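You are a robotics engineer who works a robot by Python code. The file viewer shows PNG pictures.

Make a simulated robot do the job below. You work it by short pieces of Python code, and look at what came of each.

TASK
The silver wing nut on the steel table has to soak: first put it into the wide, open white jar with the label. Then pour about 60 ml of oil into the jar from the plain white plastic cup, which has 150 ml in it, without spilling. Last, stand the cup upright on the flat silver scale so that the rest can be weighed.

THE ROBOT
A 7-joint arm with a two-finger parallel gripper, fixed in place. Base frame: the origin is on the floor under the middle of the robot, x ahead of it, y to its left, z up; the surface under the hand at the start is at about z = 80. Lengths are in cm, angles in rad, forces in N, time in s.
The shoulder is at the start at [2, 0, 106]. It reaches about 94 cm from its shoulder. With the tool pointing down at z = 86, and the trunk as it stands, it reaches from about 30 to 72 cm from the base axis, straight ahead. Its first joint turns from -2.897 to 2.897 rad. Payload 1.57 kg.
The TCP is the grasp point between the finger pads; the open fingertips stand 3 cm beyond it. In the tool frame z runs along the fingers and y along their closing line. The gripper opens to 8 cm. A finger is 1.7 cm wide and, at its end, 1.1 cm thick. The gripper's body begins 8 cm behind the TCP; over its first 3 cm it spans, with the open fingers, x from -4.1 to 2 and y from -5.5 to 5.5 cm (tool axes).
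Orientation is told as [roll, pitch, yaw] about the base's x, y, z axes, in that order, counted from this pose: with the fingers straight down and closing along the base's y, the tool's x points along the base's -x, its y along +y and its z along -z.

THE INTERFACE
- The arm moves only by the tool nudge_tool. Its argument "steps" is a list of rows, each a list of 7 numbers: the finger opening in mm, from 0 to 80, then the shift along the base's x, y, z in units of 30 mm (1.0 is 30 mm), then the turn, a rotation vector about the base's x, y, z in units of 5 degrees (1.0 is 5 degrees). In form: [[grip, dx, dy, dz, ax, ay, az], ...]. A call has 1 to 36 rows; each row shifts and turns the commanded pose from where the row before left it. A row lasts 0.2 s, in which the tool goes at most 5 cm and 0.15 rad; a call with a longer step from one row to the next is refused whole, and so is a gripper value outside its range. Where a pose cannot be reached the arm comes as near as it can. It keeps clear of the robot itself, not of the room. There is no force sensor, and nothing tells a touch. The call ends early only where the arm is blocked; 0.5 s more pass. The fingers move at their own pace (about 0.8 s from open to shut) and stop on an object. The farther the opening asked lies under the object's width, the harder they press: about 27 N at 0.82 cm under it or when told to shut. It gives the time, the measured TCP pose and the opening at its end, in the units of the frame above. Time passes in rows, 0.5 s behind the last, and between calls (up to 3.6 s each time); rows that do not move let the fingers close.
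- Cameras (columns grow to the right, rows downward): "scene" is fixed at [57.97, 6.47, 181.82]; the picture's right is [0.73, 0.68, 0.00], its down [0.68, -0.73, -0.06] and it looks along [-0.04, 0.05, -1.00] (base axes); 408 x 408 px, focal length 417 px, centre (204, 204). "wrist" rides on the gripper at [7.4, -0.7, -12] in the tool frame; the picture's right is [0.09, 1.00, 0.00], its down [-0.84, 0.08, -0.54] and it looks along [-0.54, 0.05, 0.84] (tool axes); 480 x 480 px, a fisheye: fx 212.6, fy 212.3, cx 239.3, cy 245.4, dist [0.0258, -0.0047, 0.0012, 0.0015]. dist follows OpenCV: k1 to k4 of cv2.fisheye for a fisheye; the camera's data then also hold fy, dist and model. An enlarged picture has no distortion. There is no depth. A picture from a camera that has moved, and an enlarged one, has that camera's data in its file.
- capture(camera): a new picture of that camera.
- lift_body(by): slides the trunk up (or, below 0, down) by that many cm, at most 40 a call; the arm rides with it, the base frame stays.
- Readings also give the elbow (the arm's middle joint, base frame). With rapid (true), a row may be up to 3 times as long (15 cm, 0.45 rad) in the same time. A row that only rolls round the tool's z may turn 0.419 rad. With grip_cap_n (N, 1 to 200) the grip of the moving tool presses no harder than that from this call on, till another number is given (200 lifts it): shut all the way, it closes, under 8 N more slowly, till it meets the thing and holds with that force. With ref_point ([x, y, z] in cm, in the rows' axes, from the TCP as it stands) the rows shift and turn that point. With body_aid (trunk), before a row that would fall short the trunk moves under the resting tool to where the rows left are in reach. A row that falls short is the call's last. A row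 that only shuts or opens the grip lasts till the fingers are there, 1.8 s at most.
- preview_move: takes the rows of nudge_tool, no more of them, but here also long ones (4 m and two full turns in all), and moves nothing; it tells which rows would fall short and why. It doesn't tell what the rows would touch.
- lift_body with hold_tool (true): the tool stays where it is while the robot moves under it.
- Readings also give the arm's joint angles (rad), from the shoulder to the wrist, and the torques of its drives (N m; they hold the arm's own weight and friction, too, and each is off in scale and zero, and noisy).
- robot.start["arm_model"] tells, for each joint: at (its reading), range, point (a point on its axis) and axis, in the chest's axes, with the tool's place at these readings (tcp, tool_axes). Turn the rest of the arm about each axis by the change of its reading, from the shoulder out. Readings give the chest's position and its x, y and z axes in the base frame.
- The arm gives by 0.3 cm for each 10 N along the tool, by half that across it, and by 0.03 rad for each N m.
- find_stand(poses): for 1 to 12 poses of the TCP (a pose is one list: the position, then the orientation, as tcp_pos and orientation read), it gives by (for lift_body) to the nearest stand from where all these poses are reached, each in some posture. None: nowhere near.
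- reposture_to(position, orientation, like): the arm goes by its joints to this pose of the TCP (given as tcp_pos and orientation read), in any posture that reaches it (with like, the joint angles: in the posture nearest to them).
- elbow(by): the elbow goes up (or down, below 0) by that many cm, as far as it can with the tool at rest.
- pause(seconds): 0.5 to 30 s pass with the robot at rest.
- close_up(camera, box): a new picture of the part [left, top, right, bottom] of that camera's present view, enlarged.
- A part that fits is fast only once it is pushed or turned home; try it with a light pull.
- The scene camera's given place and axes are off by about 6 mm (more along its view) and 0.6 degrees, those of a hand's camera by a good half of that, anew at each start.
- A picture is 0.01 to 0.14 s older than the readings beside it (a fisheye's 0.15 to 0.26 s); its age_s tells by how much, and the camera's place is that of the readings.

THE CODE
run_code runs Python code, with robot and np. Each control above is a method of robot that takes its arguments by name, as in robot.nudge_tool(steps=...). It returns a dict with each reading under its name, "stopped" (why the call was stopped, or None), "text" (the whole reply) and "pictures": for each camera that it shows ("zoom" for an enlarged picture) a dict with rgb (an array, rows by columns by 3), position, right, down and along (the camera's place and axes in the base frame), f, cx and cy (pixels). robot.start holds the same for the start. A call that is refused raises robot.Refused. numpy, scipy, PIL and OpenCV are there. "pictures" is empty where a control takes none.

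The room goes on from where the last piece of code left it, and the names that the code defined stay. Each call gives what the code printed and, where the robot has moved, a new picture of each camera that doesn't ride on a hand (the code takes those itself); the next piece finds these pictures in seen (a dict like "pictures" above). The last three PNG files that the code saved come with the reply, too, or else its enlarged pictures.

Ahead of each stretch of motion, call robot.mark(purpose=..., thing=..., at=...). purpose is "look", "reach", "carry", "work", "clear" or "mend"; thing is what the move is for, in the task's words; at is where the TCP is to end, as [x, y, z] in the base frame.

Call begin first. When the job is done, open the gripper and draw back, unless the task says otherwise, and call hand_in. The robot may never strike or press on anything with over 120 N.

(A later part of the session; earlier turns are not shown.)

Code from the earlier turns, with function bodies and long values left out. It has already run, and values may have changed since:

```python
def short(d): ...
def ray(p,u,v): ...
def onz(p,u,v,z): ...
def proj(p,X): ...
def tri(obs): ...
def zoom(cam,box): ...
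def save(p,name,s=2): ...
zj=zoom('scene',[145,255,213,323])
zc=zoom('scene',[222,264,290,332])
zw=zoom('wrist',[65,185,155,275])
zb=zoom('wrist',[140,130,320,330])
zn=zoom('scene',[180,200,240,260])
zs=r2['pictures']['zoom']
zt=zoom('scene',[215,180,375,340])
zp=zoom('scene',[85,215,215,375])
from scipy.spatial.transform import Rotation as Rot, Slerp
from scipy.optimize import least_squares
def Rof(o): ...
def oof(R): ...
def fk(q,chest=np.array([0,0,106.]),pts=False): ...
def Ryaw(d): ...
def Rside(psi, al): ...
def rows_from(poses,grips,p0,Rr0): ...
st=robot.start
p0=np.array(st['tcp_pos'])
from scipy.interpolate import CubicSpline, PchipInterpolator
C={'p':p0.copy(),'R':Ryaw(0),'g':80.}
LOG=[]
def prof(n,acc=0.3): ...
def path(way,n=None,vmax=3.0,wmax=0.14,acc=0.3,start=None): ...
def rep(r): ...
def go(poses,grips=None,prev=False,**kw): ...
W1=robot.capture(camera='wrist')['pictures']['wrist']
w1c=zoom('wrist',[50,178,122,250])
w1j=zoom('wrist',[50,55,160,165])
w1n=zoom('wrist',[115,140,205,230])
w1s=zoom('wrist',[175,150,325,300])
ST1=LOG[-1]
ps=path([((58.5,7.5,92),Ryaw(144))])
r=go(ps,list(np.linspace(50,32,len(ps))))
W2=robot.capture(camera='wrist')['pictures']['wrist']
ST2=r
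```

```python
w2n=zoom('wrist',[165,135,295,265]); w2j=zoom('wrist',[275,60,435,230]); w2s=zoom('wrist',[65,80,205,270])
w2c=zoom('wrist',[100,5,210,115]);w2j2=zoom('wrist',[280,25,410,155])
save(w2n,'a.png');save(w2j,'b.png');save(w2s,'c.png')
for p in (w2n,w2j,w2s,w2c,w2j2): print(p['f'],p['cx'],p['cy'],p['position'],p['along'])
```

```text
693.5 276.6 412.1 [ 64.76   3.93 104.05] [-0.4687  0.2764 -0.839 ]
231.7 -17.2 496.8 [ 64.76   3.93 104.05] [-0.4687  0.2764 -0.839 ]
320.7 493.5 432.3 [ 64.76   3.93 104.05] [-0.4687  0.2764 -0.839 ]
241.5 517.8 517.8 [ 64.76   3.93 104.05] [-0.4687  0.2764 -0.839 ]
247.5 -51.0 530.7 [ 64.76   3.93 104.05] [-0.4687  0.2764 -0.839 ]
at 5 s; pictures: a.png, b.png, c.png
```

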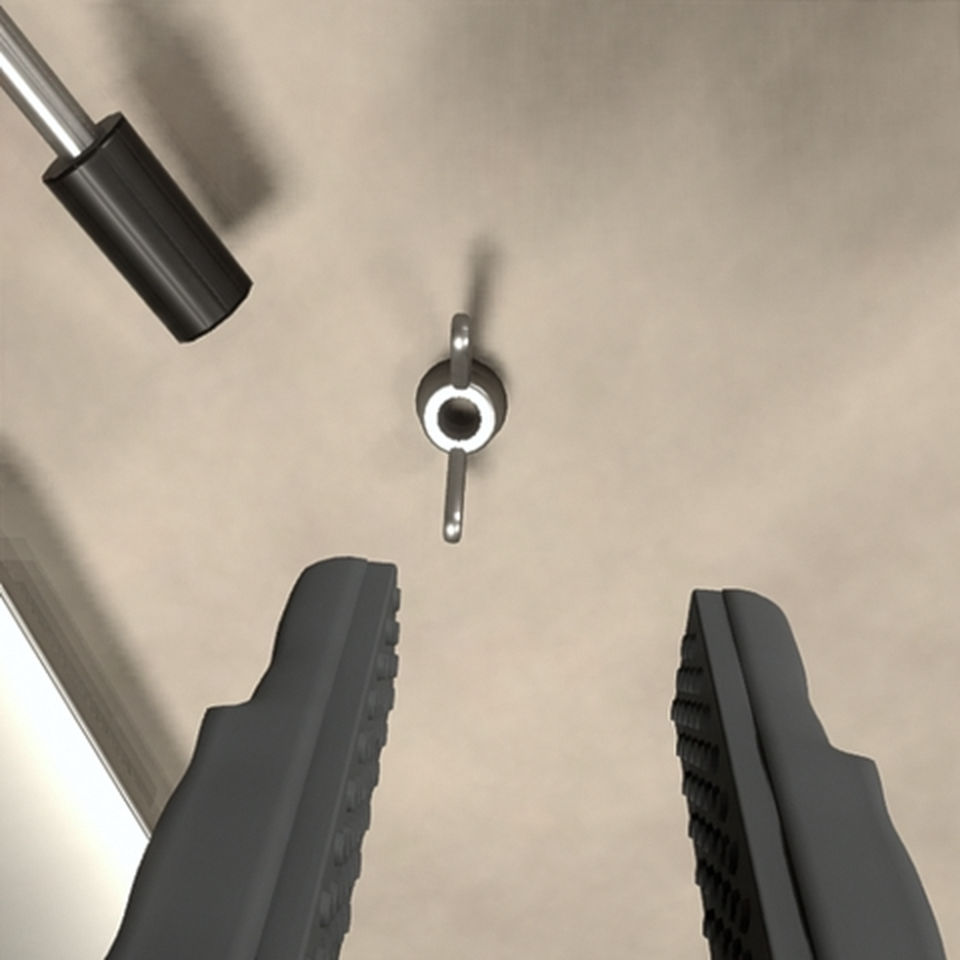

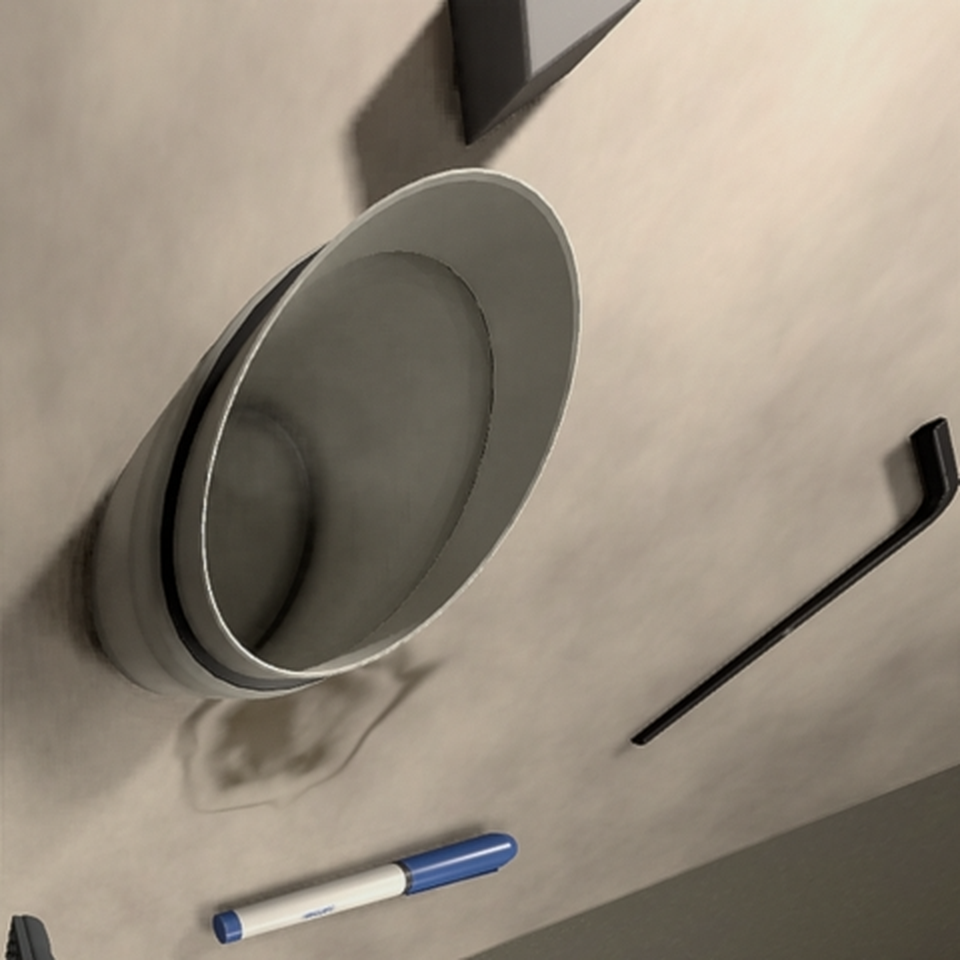

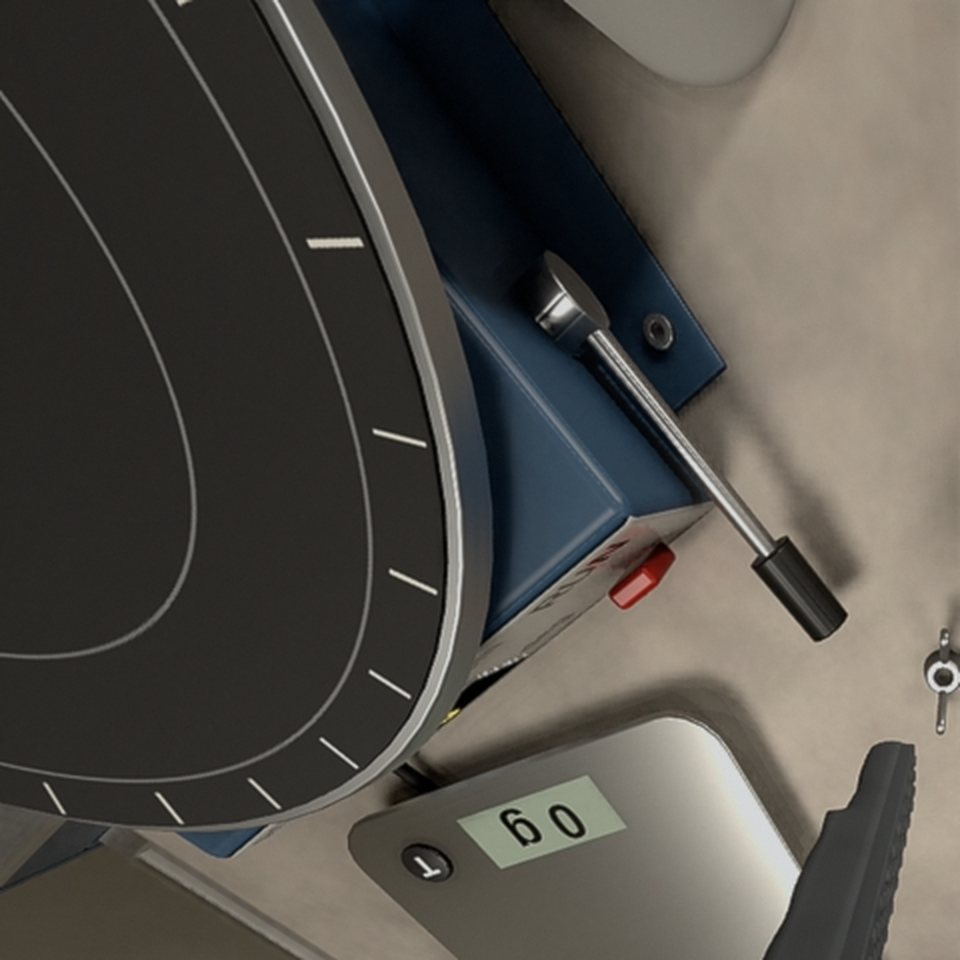

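```python
PTS={'dA':[(zs,401,563),(zb,428,522),(w1s,238,504),(w2s,627,825)],
'dB':[(zs,513,488),(zb,521,548),(w1s,307,641),(w2s,501,868)],
'dC':[(zs,541,530),(zb,515,578),(w1s,247,662),(w2s,456,820)],
'dD':[(zs,430,606),(zb,418,552),(w2s,589,775)],
'T':[(zs,572,478),(zb,553,575),(w1s,306,705),(w2s,428,862)],
'nut':[(zn,399,402),(w1n,643,329),(w2n,460,418)],
'knob':[(zn,629,459),(w1n,573,536),(w2n,216,311)],
'stain':[(zp,318,361),(zw,368,286),(w1j,694,425),(w2j,443,660)],
'plate':[(zt,146,398),(w1n,329,643),(w2s,727,368)],
'screw':[(zt,181,407),(w1n,307,716),(w2s,657,332)],
'r1':[(zp,466,770),(w1j,256,518),(zw,273,703)],
'r2':[(zp,459,700),(w1j,332,531),(zw,330,642)],
'r4':[(zp,515,758),(w1j,301,593),(zw,332,733)],
'g1':[(zp,330,763),(w1j,157,285),(zw,118,597)],
'allen':[(zp,83,364),(w2j,639,740)],
'rot':[(zt,481,341),(zb,390,796)]}
TIPS=[(w2n,ST2,3.2,(397,565),(694,591)),(zb,st,8.0,(302,392),(745,431)),(w1s,ST1,5.0,(202,386),(594,420))]
def isscene(p): return abs(p['position'][2]-181.82)<.01
def cor(p,cal=None):
    cal=CAL if cal is None else cal
    c=cal[:6] if isscene(p) else cal[6:12]
    M=np.c_[p['right'],p['down'],p['along']];U,_,V=np.linalg.svd(M);M=U@V
    q=dict(p);q['position']=p['position']+M@c[:3];M=M@Rot.from_rotvec(c[3:]).as_matrix()
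    q['right'],q['down'],q['along']=M.T;return q
def angres(p,X,U,V,cal):
    q=cor(p,cal);d=ray(q,U/2,V/2);e=X-q['position'];e=e/np.linalg.norm(e);return (e-d)
def BA():
    names=list(PTS)
    def res(x):
        cal=x[:12];o=[cal[:3]/[.5,.5,.9],cal[3:6]/.009,cal[6:9]/.3,cal[9:12]/.005,(x[12:15]-[.7,.05,3])/[.2,.1,.1]]
        for i,n in enumerate(names):
            for p,U,V in PTS[n]: o.append(angres(p,x[15+3*i:18+3*i],U,V,cal)/(.0006 if isscene(p) else .002))
        for p,s,wd,a,b in TIPS:
            R=Rof(s['orientation']);t=np.array(s['tcp_pos'])
            for sg,uv in((-1,a),(1,b)): o.append(angres(p,t+R@[x[12],sg*(wd/2+x[13]),x[14]],*uv,cal)/.003)
        return np.concatenate(o)
    x0=np.r_[np.zeros(12),.7,.05,3,np.concatenate([tri([(p,U/2,V/2) for p,U,V in PTS[n]])[0] for n in names])]
    s=least_squares(res,x0,loss='soft_l1');cov=np.linalg.inv(s.jac.T@s.jac);sd=np.sqrt(np.diag(cov))
    print('cost',s.cost,'cal',np.round(s.x[:15],4),np.round(sd[:15],4))
    X={n:s.x[15+3*i:18+3*i] for i,n in enumerate(names)}
    for i,n in enumerate(names): print(n,np.round(X[n],2),np.round(sd[15+3*i:18+3*i],2),[round(1000*np.linalg.norm(angres(p,X[n],U,V,s.x[:12])),1) for p,U,V in PTS[n]])
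    return s.x[:12],X
CAL,X=BA()
```

```text
cost 43.88234794541471 cal [ 2.154e-01 -1.293e-01 -6.293e-01  3.500e-03  9.600e-03 -1.360e-02
  8.070e-02 -1.752e-01 -1.180e-01 -1.600e-02  1.700e-03 -6.300e-03
  9.988e-01  1.068e-01  3.010e+00] [0.5113 0.4493 0.4081 0.0045 0.005  0.0047 0.0554 0.1708 0.216  0.0024
 0.002  0.0046 0.1486 0.0615 0.0987]
dA [61.03 22.44 82.23] [0.06 0.08 0.3 ] [np.float64(0.3), np.float64(1.2), np.float64(4.7), np.float64(0.3)]
dB [62.29 28.26 82.43] [0.08 0.09 0.3 ] [np.float64(0.5), np.float64(0.9), np.float64(0.7), np.float64(1.6)]
dC [64.56 27.79 82.44] [0.08 0.1  0.31] [np.float64(0.5), np.float64(5.0), np.float64(1.8), np.float64(0.6)]
dD [63.28 21.89 82.33] [0.06 0.08 0.31] [np.float64(0.1), np.float64(1.4), np.float64(0.3)]
T [63.93 30.39 82.59] [0.09 0.1  0.3 ] [np.float64(0.2), np.float64(1.0), np.float64(0.8), np.float64(0.6)]
nut [59.38  8.77 81.  ] [0.06 0.05 0.34] [np.float64(0.4), np.float64(0.2), np.float64(0.9)]
knob [62.95 10.81 82.31] [0.06 0.05 0.34] [np.float64(0.1), np.float64(1.3), np.float64(0.4)]
stain [ 55.32 -14.03  79.8 ] [0.15 0.15 0.33] [np.float64(0.3), np.float64(1.6), np.float64(2.5), np.float64(3.3)]
plate [70.13  9.51 80.44] [0.1  0.07 0.38] [np.float64(0.3), np.float64(1.1), np.float64(1.2)]
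screw [71.51 10.39 81.2 ] [0.11 0.07 0.37] [np.float64(0.5), np.float64(0.9), np.float64(1.2)]
r1 [ 73.37 -22.32  81.57] [0.22 0.22 0.41] [np.float64(0.2), np.float64(0.6), np.float64(4.7)]
r2 [ 70.99 -20.34  81.24] [0.21 0.24 0.54] [np.float64(0.1), np.float64(4.9), np.float64(10.4)]
r4 [ 74.61 -20.32  81.72] [0.22 0.21 0.41] [np.float64(0.2), np.float64(0.8), np.float64(5.1)]
g1 [ 68.63 -26.45  81.45] [0.23 0.25 0.42] [np.float64(0.0), np.float64(2.1), np.float64(3.3)]
allen [ 47.34 -21.83  79.88] [0.18 0.22 0.35] [np.float64(0.2), np.float64(0.7)]
rot [77.98 21.21 89.25] [0.13 0.13 0.36] [np.float64(0.2), np.float64(1.6)]
at 5 s; pictures: none, as the robot has not moved
```

```python
PTS['dA']=[o for o in PTS['dA'] if o[0] is not w1s]; PTS.pop('r2')
CAL,X=BA()
for p,a,b in ((w2n,(461,314),(452,542)),(zn,(381,298),(421,505))):
    q=cor(p);A=onz(q,a[0]/2,a[1]/2,81.5);B=onz(q,b[0]/2,b[1]/2,81.5);print(A,B,np.linalg.norm(A-B),np.degrees(np.arctan2(*(A-B)[[1,0]])))
def circfit(obs,x0,fixz=None):
    def res(x):
        o=[]
        for p,uv in obs:
            q=cor(p)
            for U,V in uv:
                P=onz(q,U/2,V/2,x[2] if fixz is None else fixz);o.append(np.hypot(*(P[:2]-x[:2]))-x[3])
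        return o
    s=least_squares(res,x0);return np.round(s.x,2),np.round(s.fun,2)
print('jar',circfit([(zj,[(398,230),(599,430),(398,633),(198,430)]),(zw,[(381,612),(450,553),(622,680),(548,739)]),(w1j,[(486,665),(535,599),(698,770),(650,836)]),(w2j,[(470,170),(580,310),(300,675),(204,535)])],[63,-6,89,3.7]))
print('cup outer',circfit([(zc,[(405,218),(607,423),(405,627),(203,423)]),(w1c,[(245,487),(355,399),(652,635),(535,732)])],[77,4,89,3.7]))
print('cup base',circfit([(zc,[(340,201),(196,340),(240,240)]),(w1c,[(872,445),(790,327),(845,385)]),(w2s,[(710,86),(760,65),(670,78)])],[77,4,80,2.7]))
print('oil',circfit([(zc,[(541,390),(380,555),(495,505),(262,507),(495,275)]),(w1c,[(436,440),(470,525),(545,590),(635,625)])],[77,4,86,3.2]))
print('cup inner bottom',circfit([(zc,[(485,355),(350,492),(446,451),(255,452)])],[77,4,80.2,2.7],80.2))
print('disc',circfit([(zt,[(480,80),(741,341),(480,604),(218,341)])],[77,21,89,11],89.1))
```

```text
cost 33.40190177909484 cal [ 2.1570e-01 -1.3270e-01 -5.0020e-01  3.7000e-03  9.5000e-03 -1.2600e-02
  7.3000e-02 -9.5500e-02 -6.8700e-02 -1.4100e-02  1.9000e-03 -5.0000e-03
  9.3960e-01  1.0510e-01  3.0083e+00] [0.5112 0.4514 0.4065 0.0045 0.005  0.0045 0.0552 0.1616 0.2044 0.0023
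 0.002  0.0044 0.1409 0.0589 0.0982]
dA [61.01 22.4  82.24] [0.06 0.08 0.29] [np.float64(0.1), np.float64(0.6), np.float64(0.2)]
dB [62.27 28.24 82.42] [0.08 0.09 0.29] [np.float64(0.5), np.float64(1.0), np.float64(0.8), np.float64(1.8)]
dC [64.54 27.77 82.44] [0.08 0.1  0.29] [np.float64(0.5), np.float64(5.3), np.float64(1.9), np.float64(0.5)]
dD [63.25 21.89 82.32] [0.06 0.08 0.29] [np.float64(0.1), np.float64(1.4), np.float64(0.3)]
T [63.91 30.38 82.57] [0.09 0.1  0.29] [np.float64(0.2), np.float64(1.2), np.float64(1.1), np.float64(0.7)]
nut [59.34  8.78 81.03] [0.06 0.05 0.32] [np.float64(0.4), np.float64(0.3), np.float64(0.9)]
knob [62.91 10.82 82.34] [0.06 0.05 0.33] [np.float64(0.1), np.float64(1.6), np.float64(0.4)]
stain [ 55.27 -13.98  79.84] [0.15 0.15 0.32] [np.float64(0.3), np.float64(2.2), np.float64(2.4), np.float64(3.7)]
plate [70.08  9.51 80.47] [0.1  0.07 0.37] [np.float64(0.2), np.float64(1.0), np.float64(1.1)]
screw [71.46 10.39 81.22] [0.11 0.07 0.36] [np.float64(0.5), np.float64(0.9), np.float64(1.3)]
r1 [ 73.28 -22.28  81.58] [0.22 0.22 0.4 ] [np.float64(0.2), np.float64(0.7), np.float64(4.7)]
r4 [ 74.52 -20.29  81.72] [0.21 0.21 0.4 ] [np.float64(0.2), np.float64(0.9), np.float64(5.1)]
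g1 [ 68.55 -26.4   81.46] [0.22 0.25 0.41] [np.float64(0.0), np.float64(2.1), np.float64(3.3)]
allen [ 47.3  -21.75  79.94] [0.17 0.22 0.33] [np.float64(0.2), np.float64(0.7)]
rot [77.95 21.19 89.19] [0.13 0.13 0.35] [np.float64(0.2), np.float64(1.5)]
[60.8488468   7.79372519 81.5       ] [57.72951494  9.96717079 81.5       ] 3.8018544274515955 -34.8674873879122
[57.79908874  9.85903815 81.5       ] [60.8436158   7.69988442 81.5       ] 3.7324375230305757 144.65604558884618
jar (array([63.52, -5.98, 89.23,  3.68]), array([-0.01,  0.09, -0.03, -0.08,  0.16,  0.14, -0.15, -0.03,  0.03,
       -0.08, -0.01,  0.09,  0.01, -0.1 , -0.03,  0.01]))
cup outer (array([76.98,  4.62, 90.24,  3.69]), array([-0.02, -0.01, -0.01, -0.  , -0.  ,  0.02,  0.01,  0.03]))
cup base (array([76.87,  4.63, 80.6 ,  2.86]), array([-0.07, -0.01, -0.06,  0.02,  0.04, -0.1 ,  0.06,  0.07,  0.05]))
oil (array([76.96,  4.61, 86.32,  3.12]), array([ 0.  , -0.  ,  0.  , -0.  , -0.01,  0.01,  0.01, -0.04,  0.03]))
cup inner bottom (array([77.31,  4.6 , 80.09,  2.73]), array([ 0.  ,  0.01, -0.01, -0.  ]))
disc (array([77.9 , 21.22, 87.13, 11.43]), array([-0.03,  0.03, -0.03,  0.03]))
at 5 s; pictures: none, as the robot has not moved
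```

```python
robot.mark(purpose='reach',thing='silver wing nut',at=[59.32,8.8,83.35])
ps=path([((59.25,8.7,87.0),Ryaw(145)),((59.32,8.8,83.35),Ryaw(145))],vmax=1.8)
r=go(ps,32);ST3=r
W3=robot.capture(camera='wrist')['pictures']['wrist'];save(W3,'a.png')
w3n=zoom('wrist',[185,165,295,275]);save(w3n,'b.png');w3s=zoom('wrist',[40,90,200,270]);save(w3s,'c.png')
print(proj(cor(w3n),X['nut'])*2)
```

```text
{'clock': 7.0, 'tcp_pos': [59.54, 8.54, 83.29], 'orientation': [-0.003, -0.004, 2.532], 'width': 3.27, 'stopped': None} [0.01, 0.881, 0.243, 1.44, -0.244, 0.848, -2.222] [-0.03, 0.06, 106.08]
err [ 0.22 -0.26 -0.06] [0.27 0.09 0.07] 6
[[466.13261927 530.58758669]]
at 7 s; pictures: scene, a.png, b.png, c.png
```

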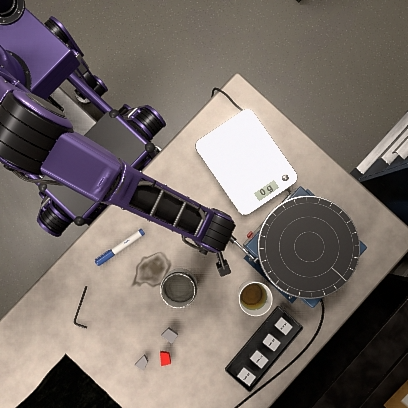

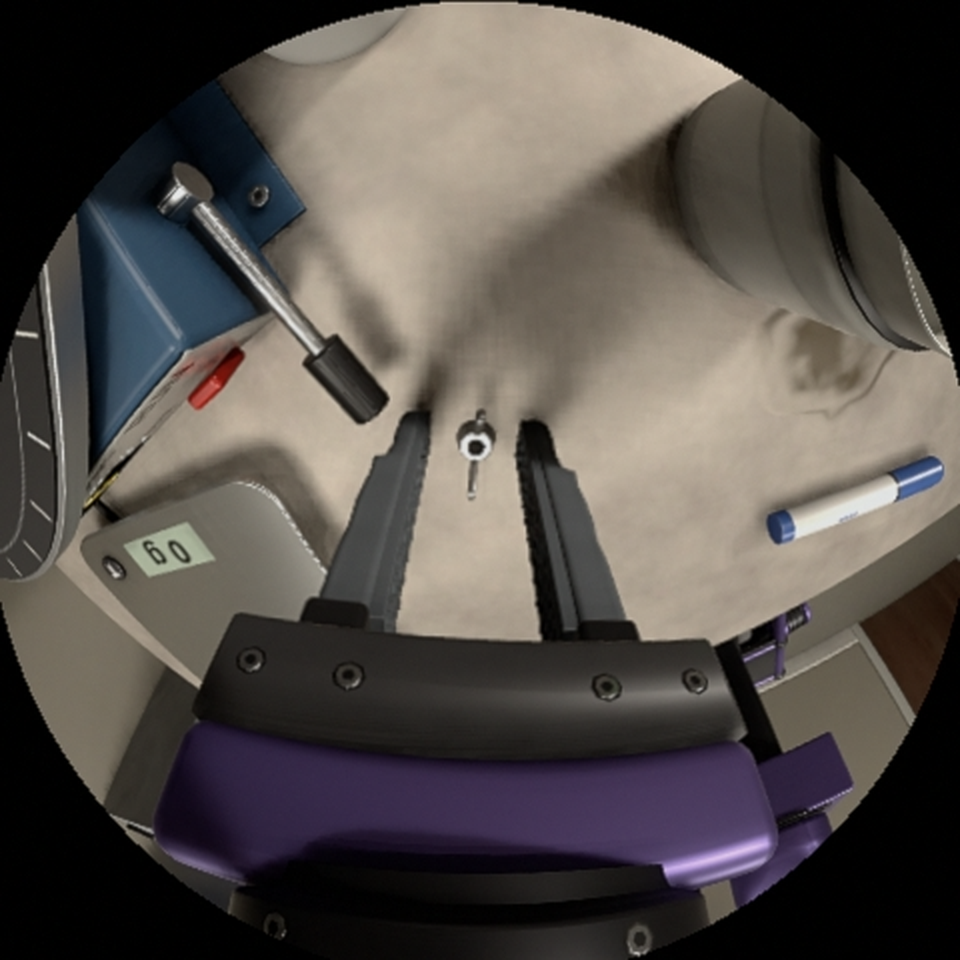

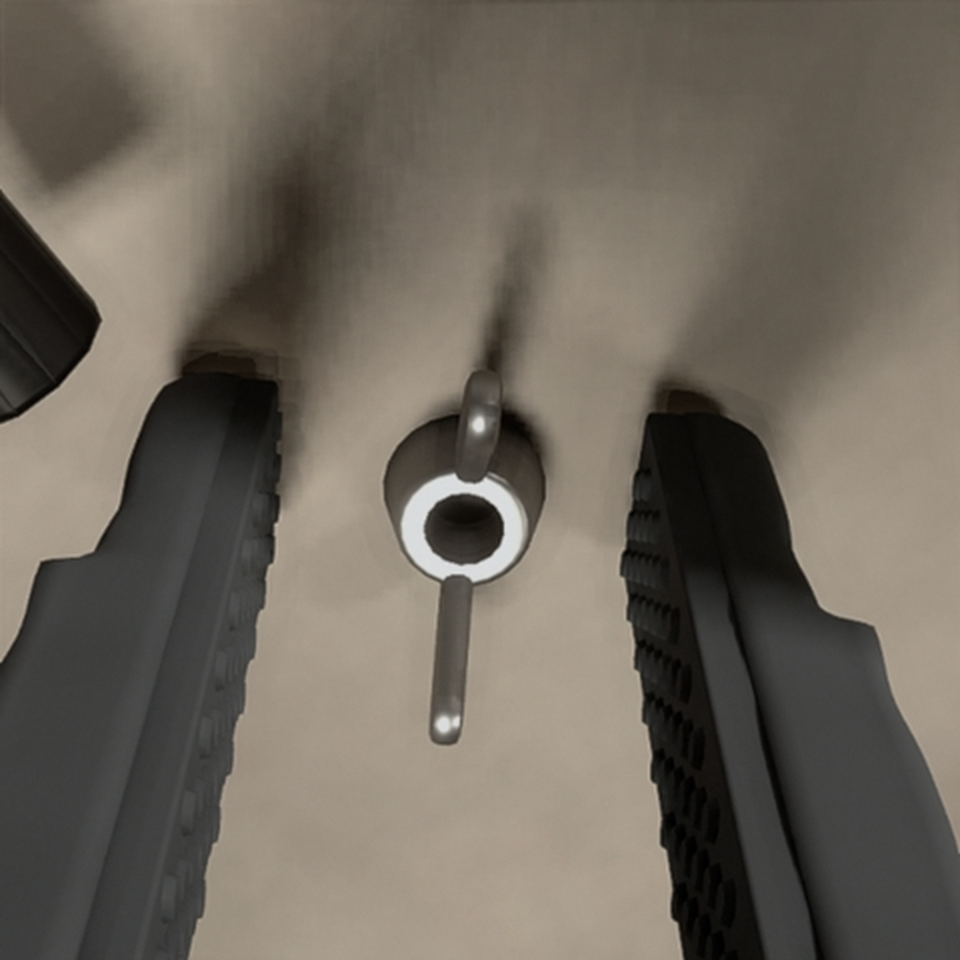

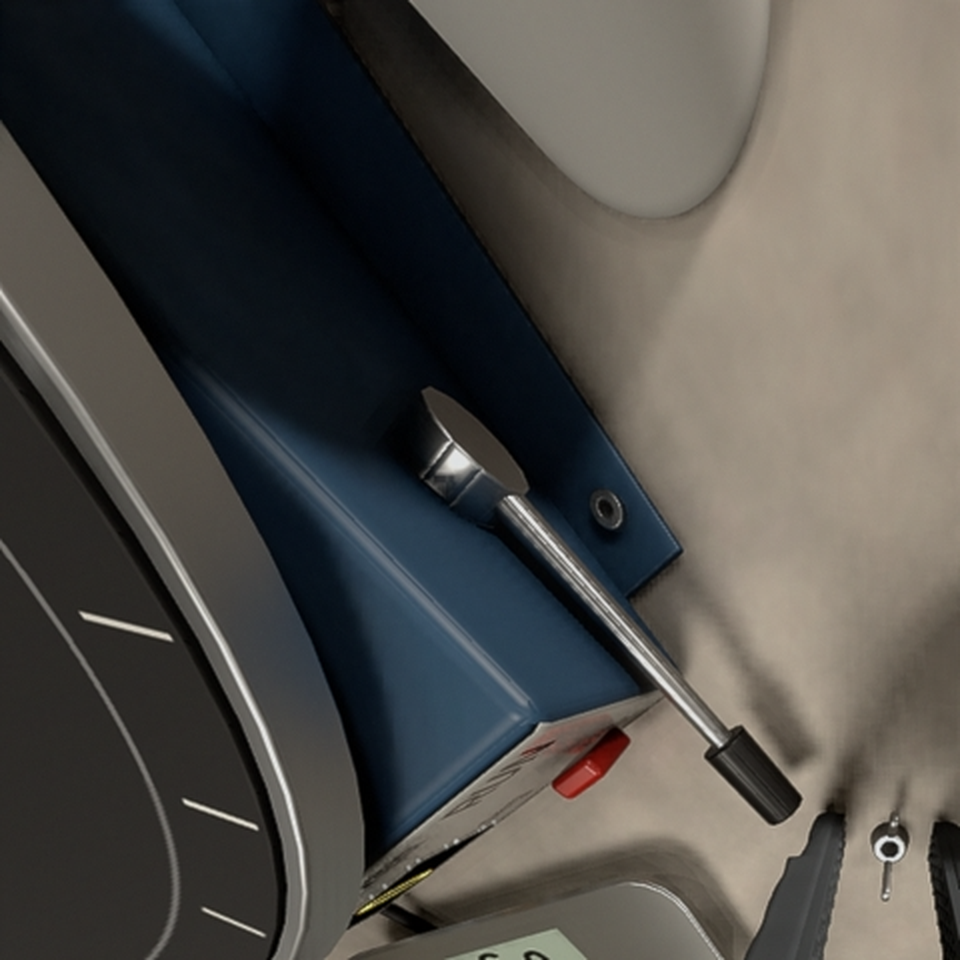

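```python
r=go([(C['p'],C['R'])],0,grip_cap_n=15)
w4n=zoom('wrist',[185,165,295,275]);save(w4n,'b.png')
```

```text
{'clock': 8.1, 'tcp_pos': [59.54, 8.53, 83.29], 'orientation': [-0.003, -0.002, 2.532], 'width': 1.23, 'stopped': None} [0.01, 0.881, 0.243, 1.44, -0.244, 0.848, -2.222] [-0.02, 0.06, 106.08]
err [ 0.22 -0.27 -0.06] [ 0.21 -0.    0.07] 1
at 8 s; pictures: scene, b.png
```

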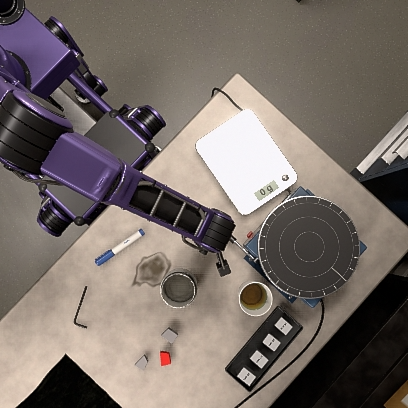

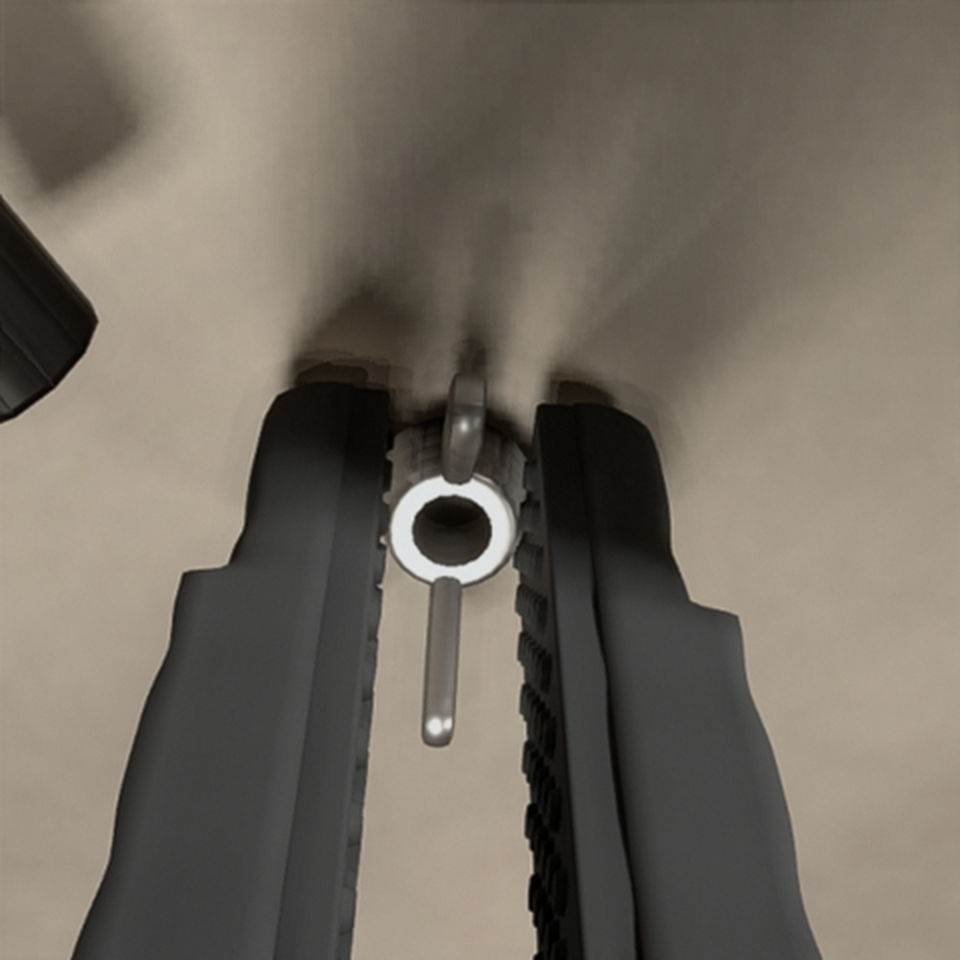

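```python
robot.mark(purpose='carry',thing='silver wing nut into the white jar',at=[63.5,-6.0,83.9])
ps=path([((59.4,8.4,88.0),Ryaw(145)),((60.6,4.0,94.0),Ryaw(147)),((62.4,-2.0,95.2),Ryaw(150)),((63.5,-6.0,94.2),Ryaw(152))],vmax=2.6)
r=go(ps,0);ST5=r
W5=robot.capture(camera='wrist')['pictures']['wrist'];save(W5,'a.png')
w5j=zoom('wrist',[150,120,330,300]);save(w5j,'b.png')
```

```text
{'clock': 10.8, 'tcp_pos': [63.46, -6.0, 94.22], 'orientation': [0.0, 0.002, 2.653], 'width': 1.22, 'stopped': None} [0.267, 0.824, 0.302, 1.21, -0.243, 1.141, -2.609] [-0.02, 0.06, 106.08]
err [-0.04  0.    0.02] [-0.05 -0.1   0.01] 11
at 11 s; pictures: scene, a.png, b.png
```

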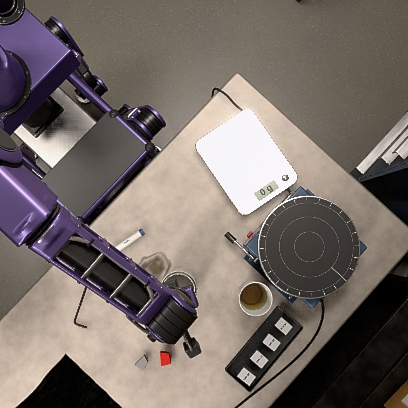

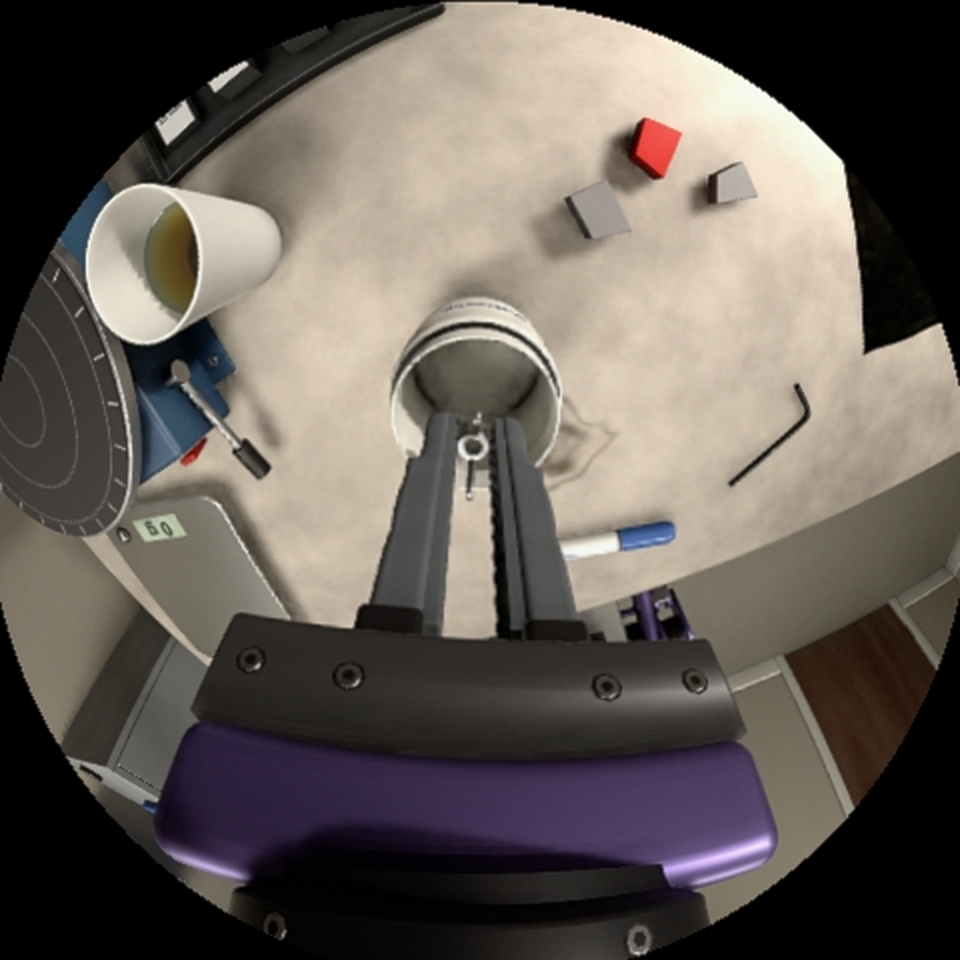

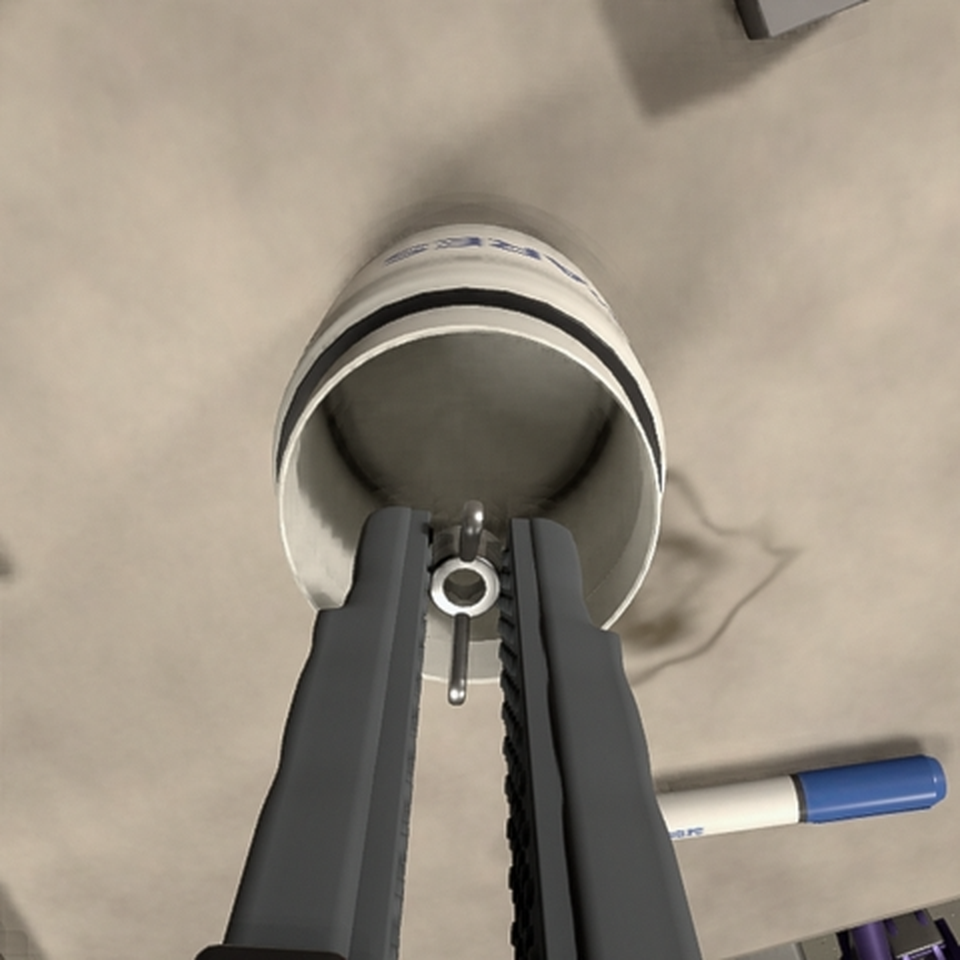

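```python
w5c=zoom('wrist',[38,80,148,190]);save(w5c,'a.png');w5r=zoom('wrist',[20,150,160,300]);save(w5r,'b.png')
w5b=zoom('wrist',[270,45,390,135]);save(w5b,'c.png')
JO=[(zj,[(398,230),(599,430),(398,633),(198,430)]),(zw,[(381,612),(450,553),(622,680),(548,739)]),(w1j,[(486,665),(535,599),(698,770),(650,836)]),(w2j,[(470,170),(580,310),(300,675),(204,535)]),(w5j,[(470,327),(281,505),(661,505),(465,682)])]
print('jar',circfit(JO,[63,-6,89,3.7]))
print('jar floor',circfit([(zj,[(420,563),(300,520),(540,515)]),(w2j,[(310,510),(290,445),(295,590)]),(w5j,[(340,430),(385,485),(600,440),(555,490)])],[63,-6,80.5,3.3]))
```

```text
jar (array([63.41, -5.89, 89.42,  3.66]), array([-0.12,  0.13,  0.1 , -0.1 ,  0.11,  0.16, -0.09, -0.06,  0.  ,
       -0.09,  0.01,  0.1 ,  0.08, -0.14, -0.14,  0.05, -0.13, -0.08,
        0.06,  0.15]))
jar floor (array([63.33, -5.91, 79.78,  4.06]), array([ 0.06, -0.08,  0.01,  0.  ,  0.  , -0.01, -0.01, -0.02,  0.03,
        0.03]))
at 11 s; pictures: a.png, b.png, c.png
```

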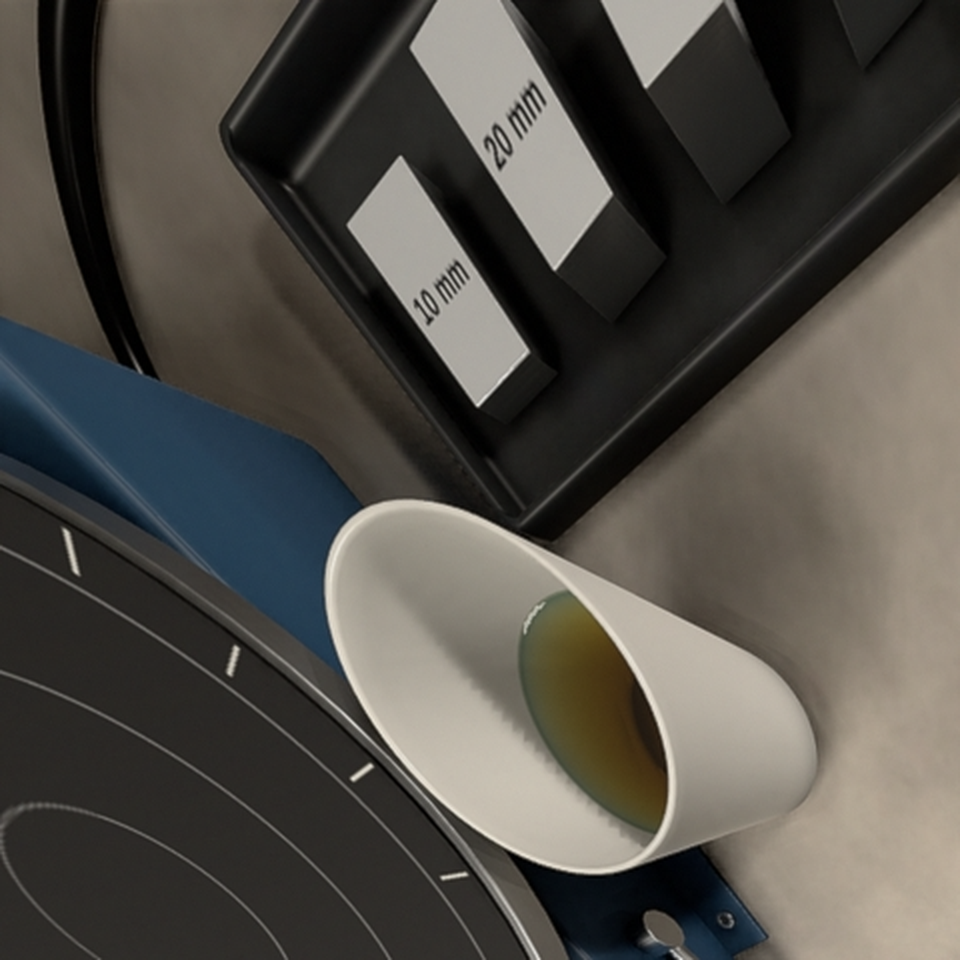

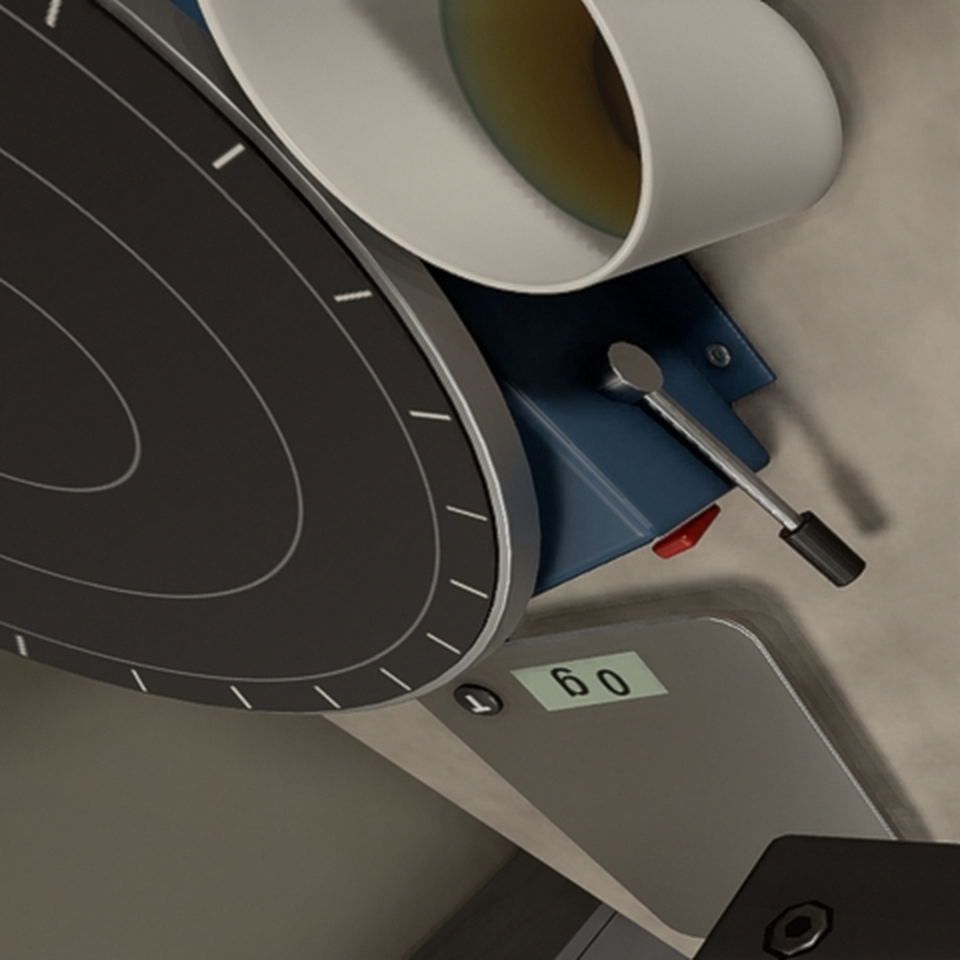

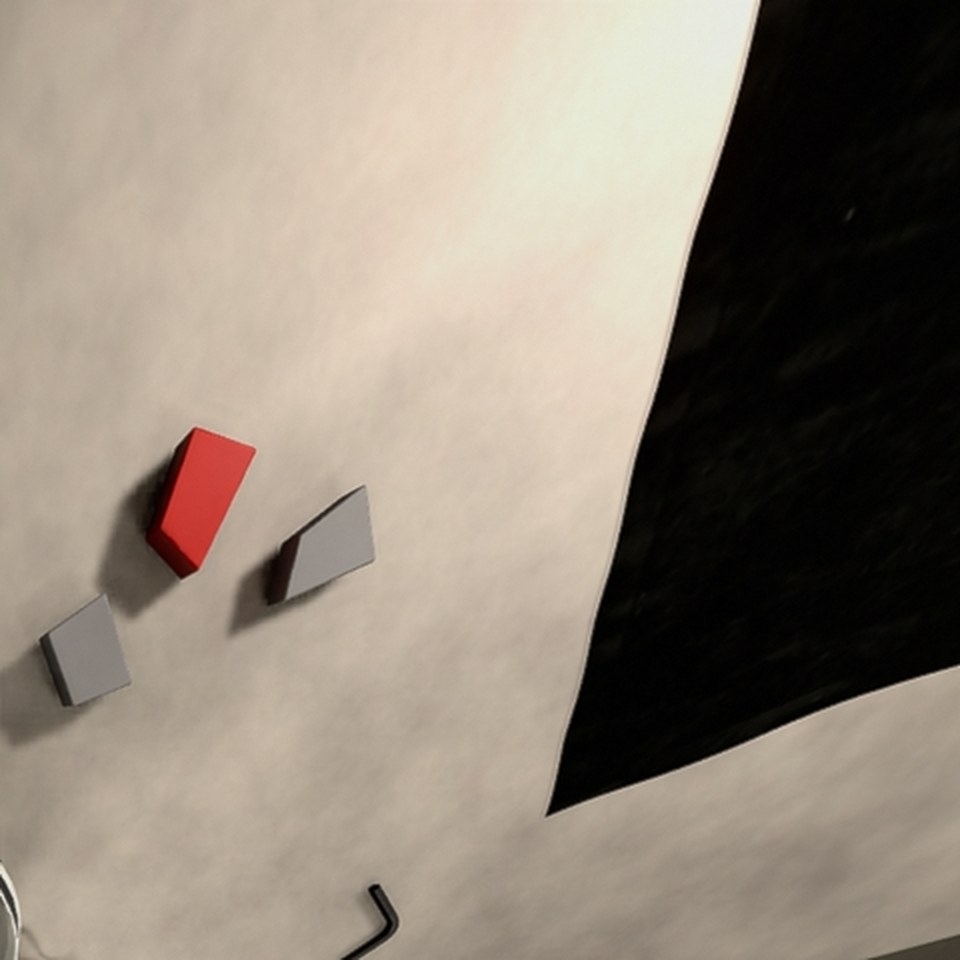

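```python
def intool(p,s,U,V,x):
    q=cor(p);R=Rof(s['orientation']);t=np.array(s['tcp_pos']);o=R.T@(q['position']-t);d=R.T@ray(q,U/2,V/2);return o+d*(x-o[0])/d[0]
for U,V in [(365,520),(350,600),(317,612),(281,775),(228,945),(575,540),(585,625),(620,635),(645,770),(692,955)]:
    print(U,V,np.round(intool(w5j,ST5,U,V,0.85),2),np.round(intool(w5j,ST5,U,V,0.4),2))
for U,V in [(357,612),(355,632),(588,630),(233,614),(708,642)]: print(np.round(intool(W5,ST5,U,V,1.2),2),np.round(intool(W5,ST5,U,V,2),2))
```

```text
365 520 [ 0.85 -1.82  2.12] [ 0.4  -1.9   3.12]
350 600 [ 0.85 -1.76 -0.58] [ 0.4  -1.84  0.23]
317 612 [ 0.85 -2.16 -0.99] [ 0.4  -2.27 -0.21]
281 775 [ 0.85 -2.06 -4.45] [ 0.4  -2.16 -3.92]
228 945 [ 0.85 -2.11 -6.73] [ 0.4  -2.22 -6.35]
575 540 [0.85 1.64 2.09] [0.4  1.79 3.08]
585 625 [ 0.85  1.53 -0.72] [0.4  1.68 0.08]
620 635 [ 0.85  2.   -0.91] [ 0.4   2.18 -0.13]
645 770 [ 0.85  1.9  -3.89] [ 0.4   2.08 -3.31]
692 955 [ 0.85  1.93 -6.5 ] [ 0.4   2.11 -6.1 ]
[ 1.2  -2.27 -7.26] [ 2.   -2.05 -7.9 ]
[ 1.2  -2.21 -7.72] [ 2.  -2.  -8.3]
[ 1.2   2.01 -7.34] [ 2.    1.66 -7.97]
[ 1.2  -4.6  -7.73] [ 2.   -4.08 -8.31]
[ 1.2   4.54 -7.7 ] [ 2.    3.86 -8.29]
at 11 s; pictures: none, as the robot has not moved
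```

```python
robot.mark(purpose='carry',thing='silver wing nut into the white jar',at=[63.4,-5.9,83.7])
ps=path([((63.35,-5.85,83.7),Ryaw(152))],vmax=2.0)
r=go(ps,0);ST6=r
w6=zoom('wrist',[150,120,330,300]);save(w6,'a.png')
if r['stopped'] is None and abs(r['tcp_pos'][2]-83.7)<0.6:
    robot.mark(purpose='clear',thing='silver wing nut',at=[63.4,-5.9,94.0])
    r=go([(C['p'],C['R'])],26)
    w7=zoom('wrist',[150,120,330,300]);save(w7,'b.png')
```

```text
{'clock': 12.5, 'tcp_pos': [63.36, -5.92, 83.86], 'orientation': [0.0, 0.002, 2.653], 'width': 1.22, 'stopped': None} [0.241, 0.96, 0.253, 1.258, -0.257, 0.953, -2.595] [-0.01, -0.11, 105.99]
err [ 0.01 -0.07  0.16] [-0.05 -0.1   0.01] 6
{'clock': 13.0, 'tcp_pos': [63.37, -5.95, 83.87], 'orientation': [0.0, 0.002, 2.653], 'width': 2.59, 'stopped': None} [0.243, 0.96, 0.253, 1.257, -0.257, 0.953, -2.597] [-0.01, -0.11, 105.99]
err [ 0.02 -0.1   0.17] [-0.05 -0.1   0.01] 1
at 13 s; pictures: scene, a.png, b.png
```

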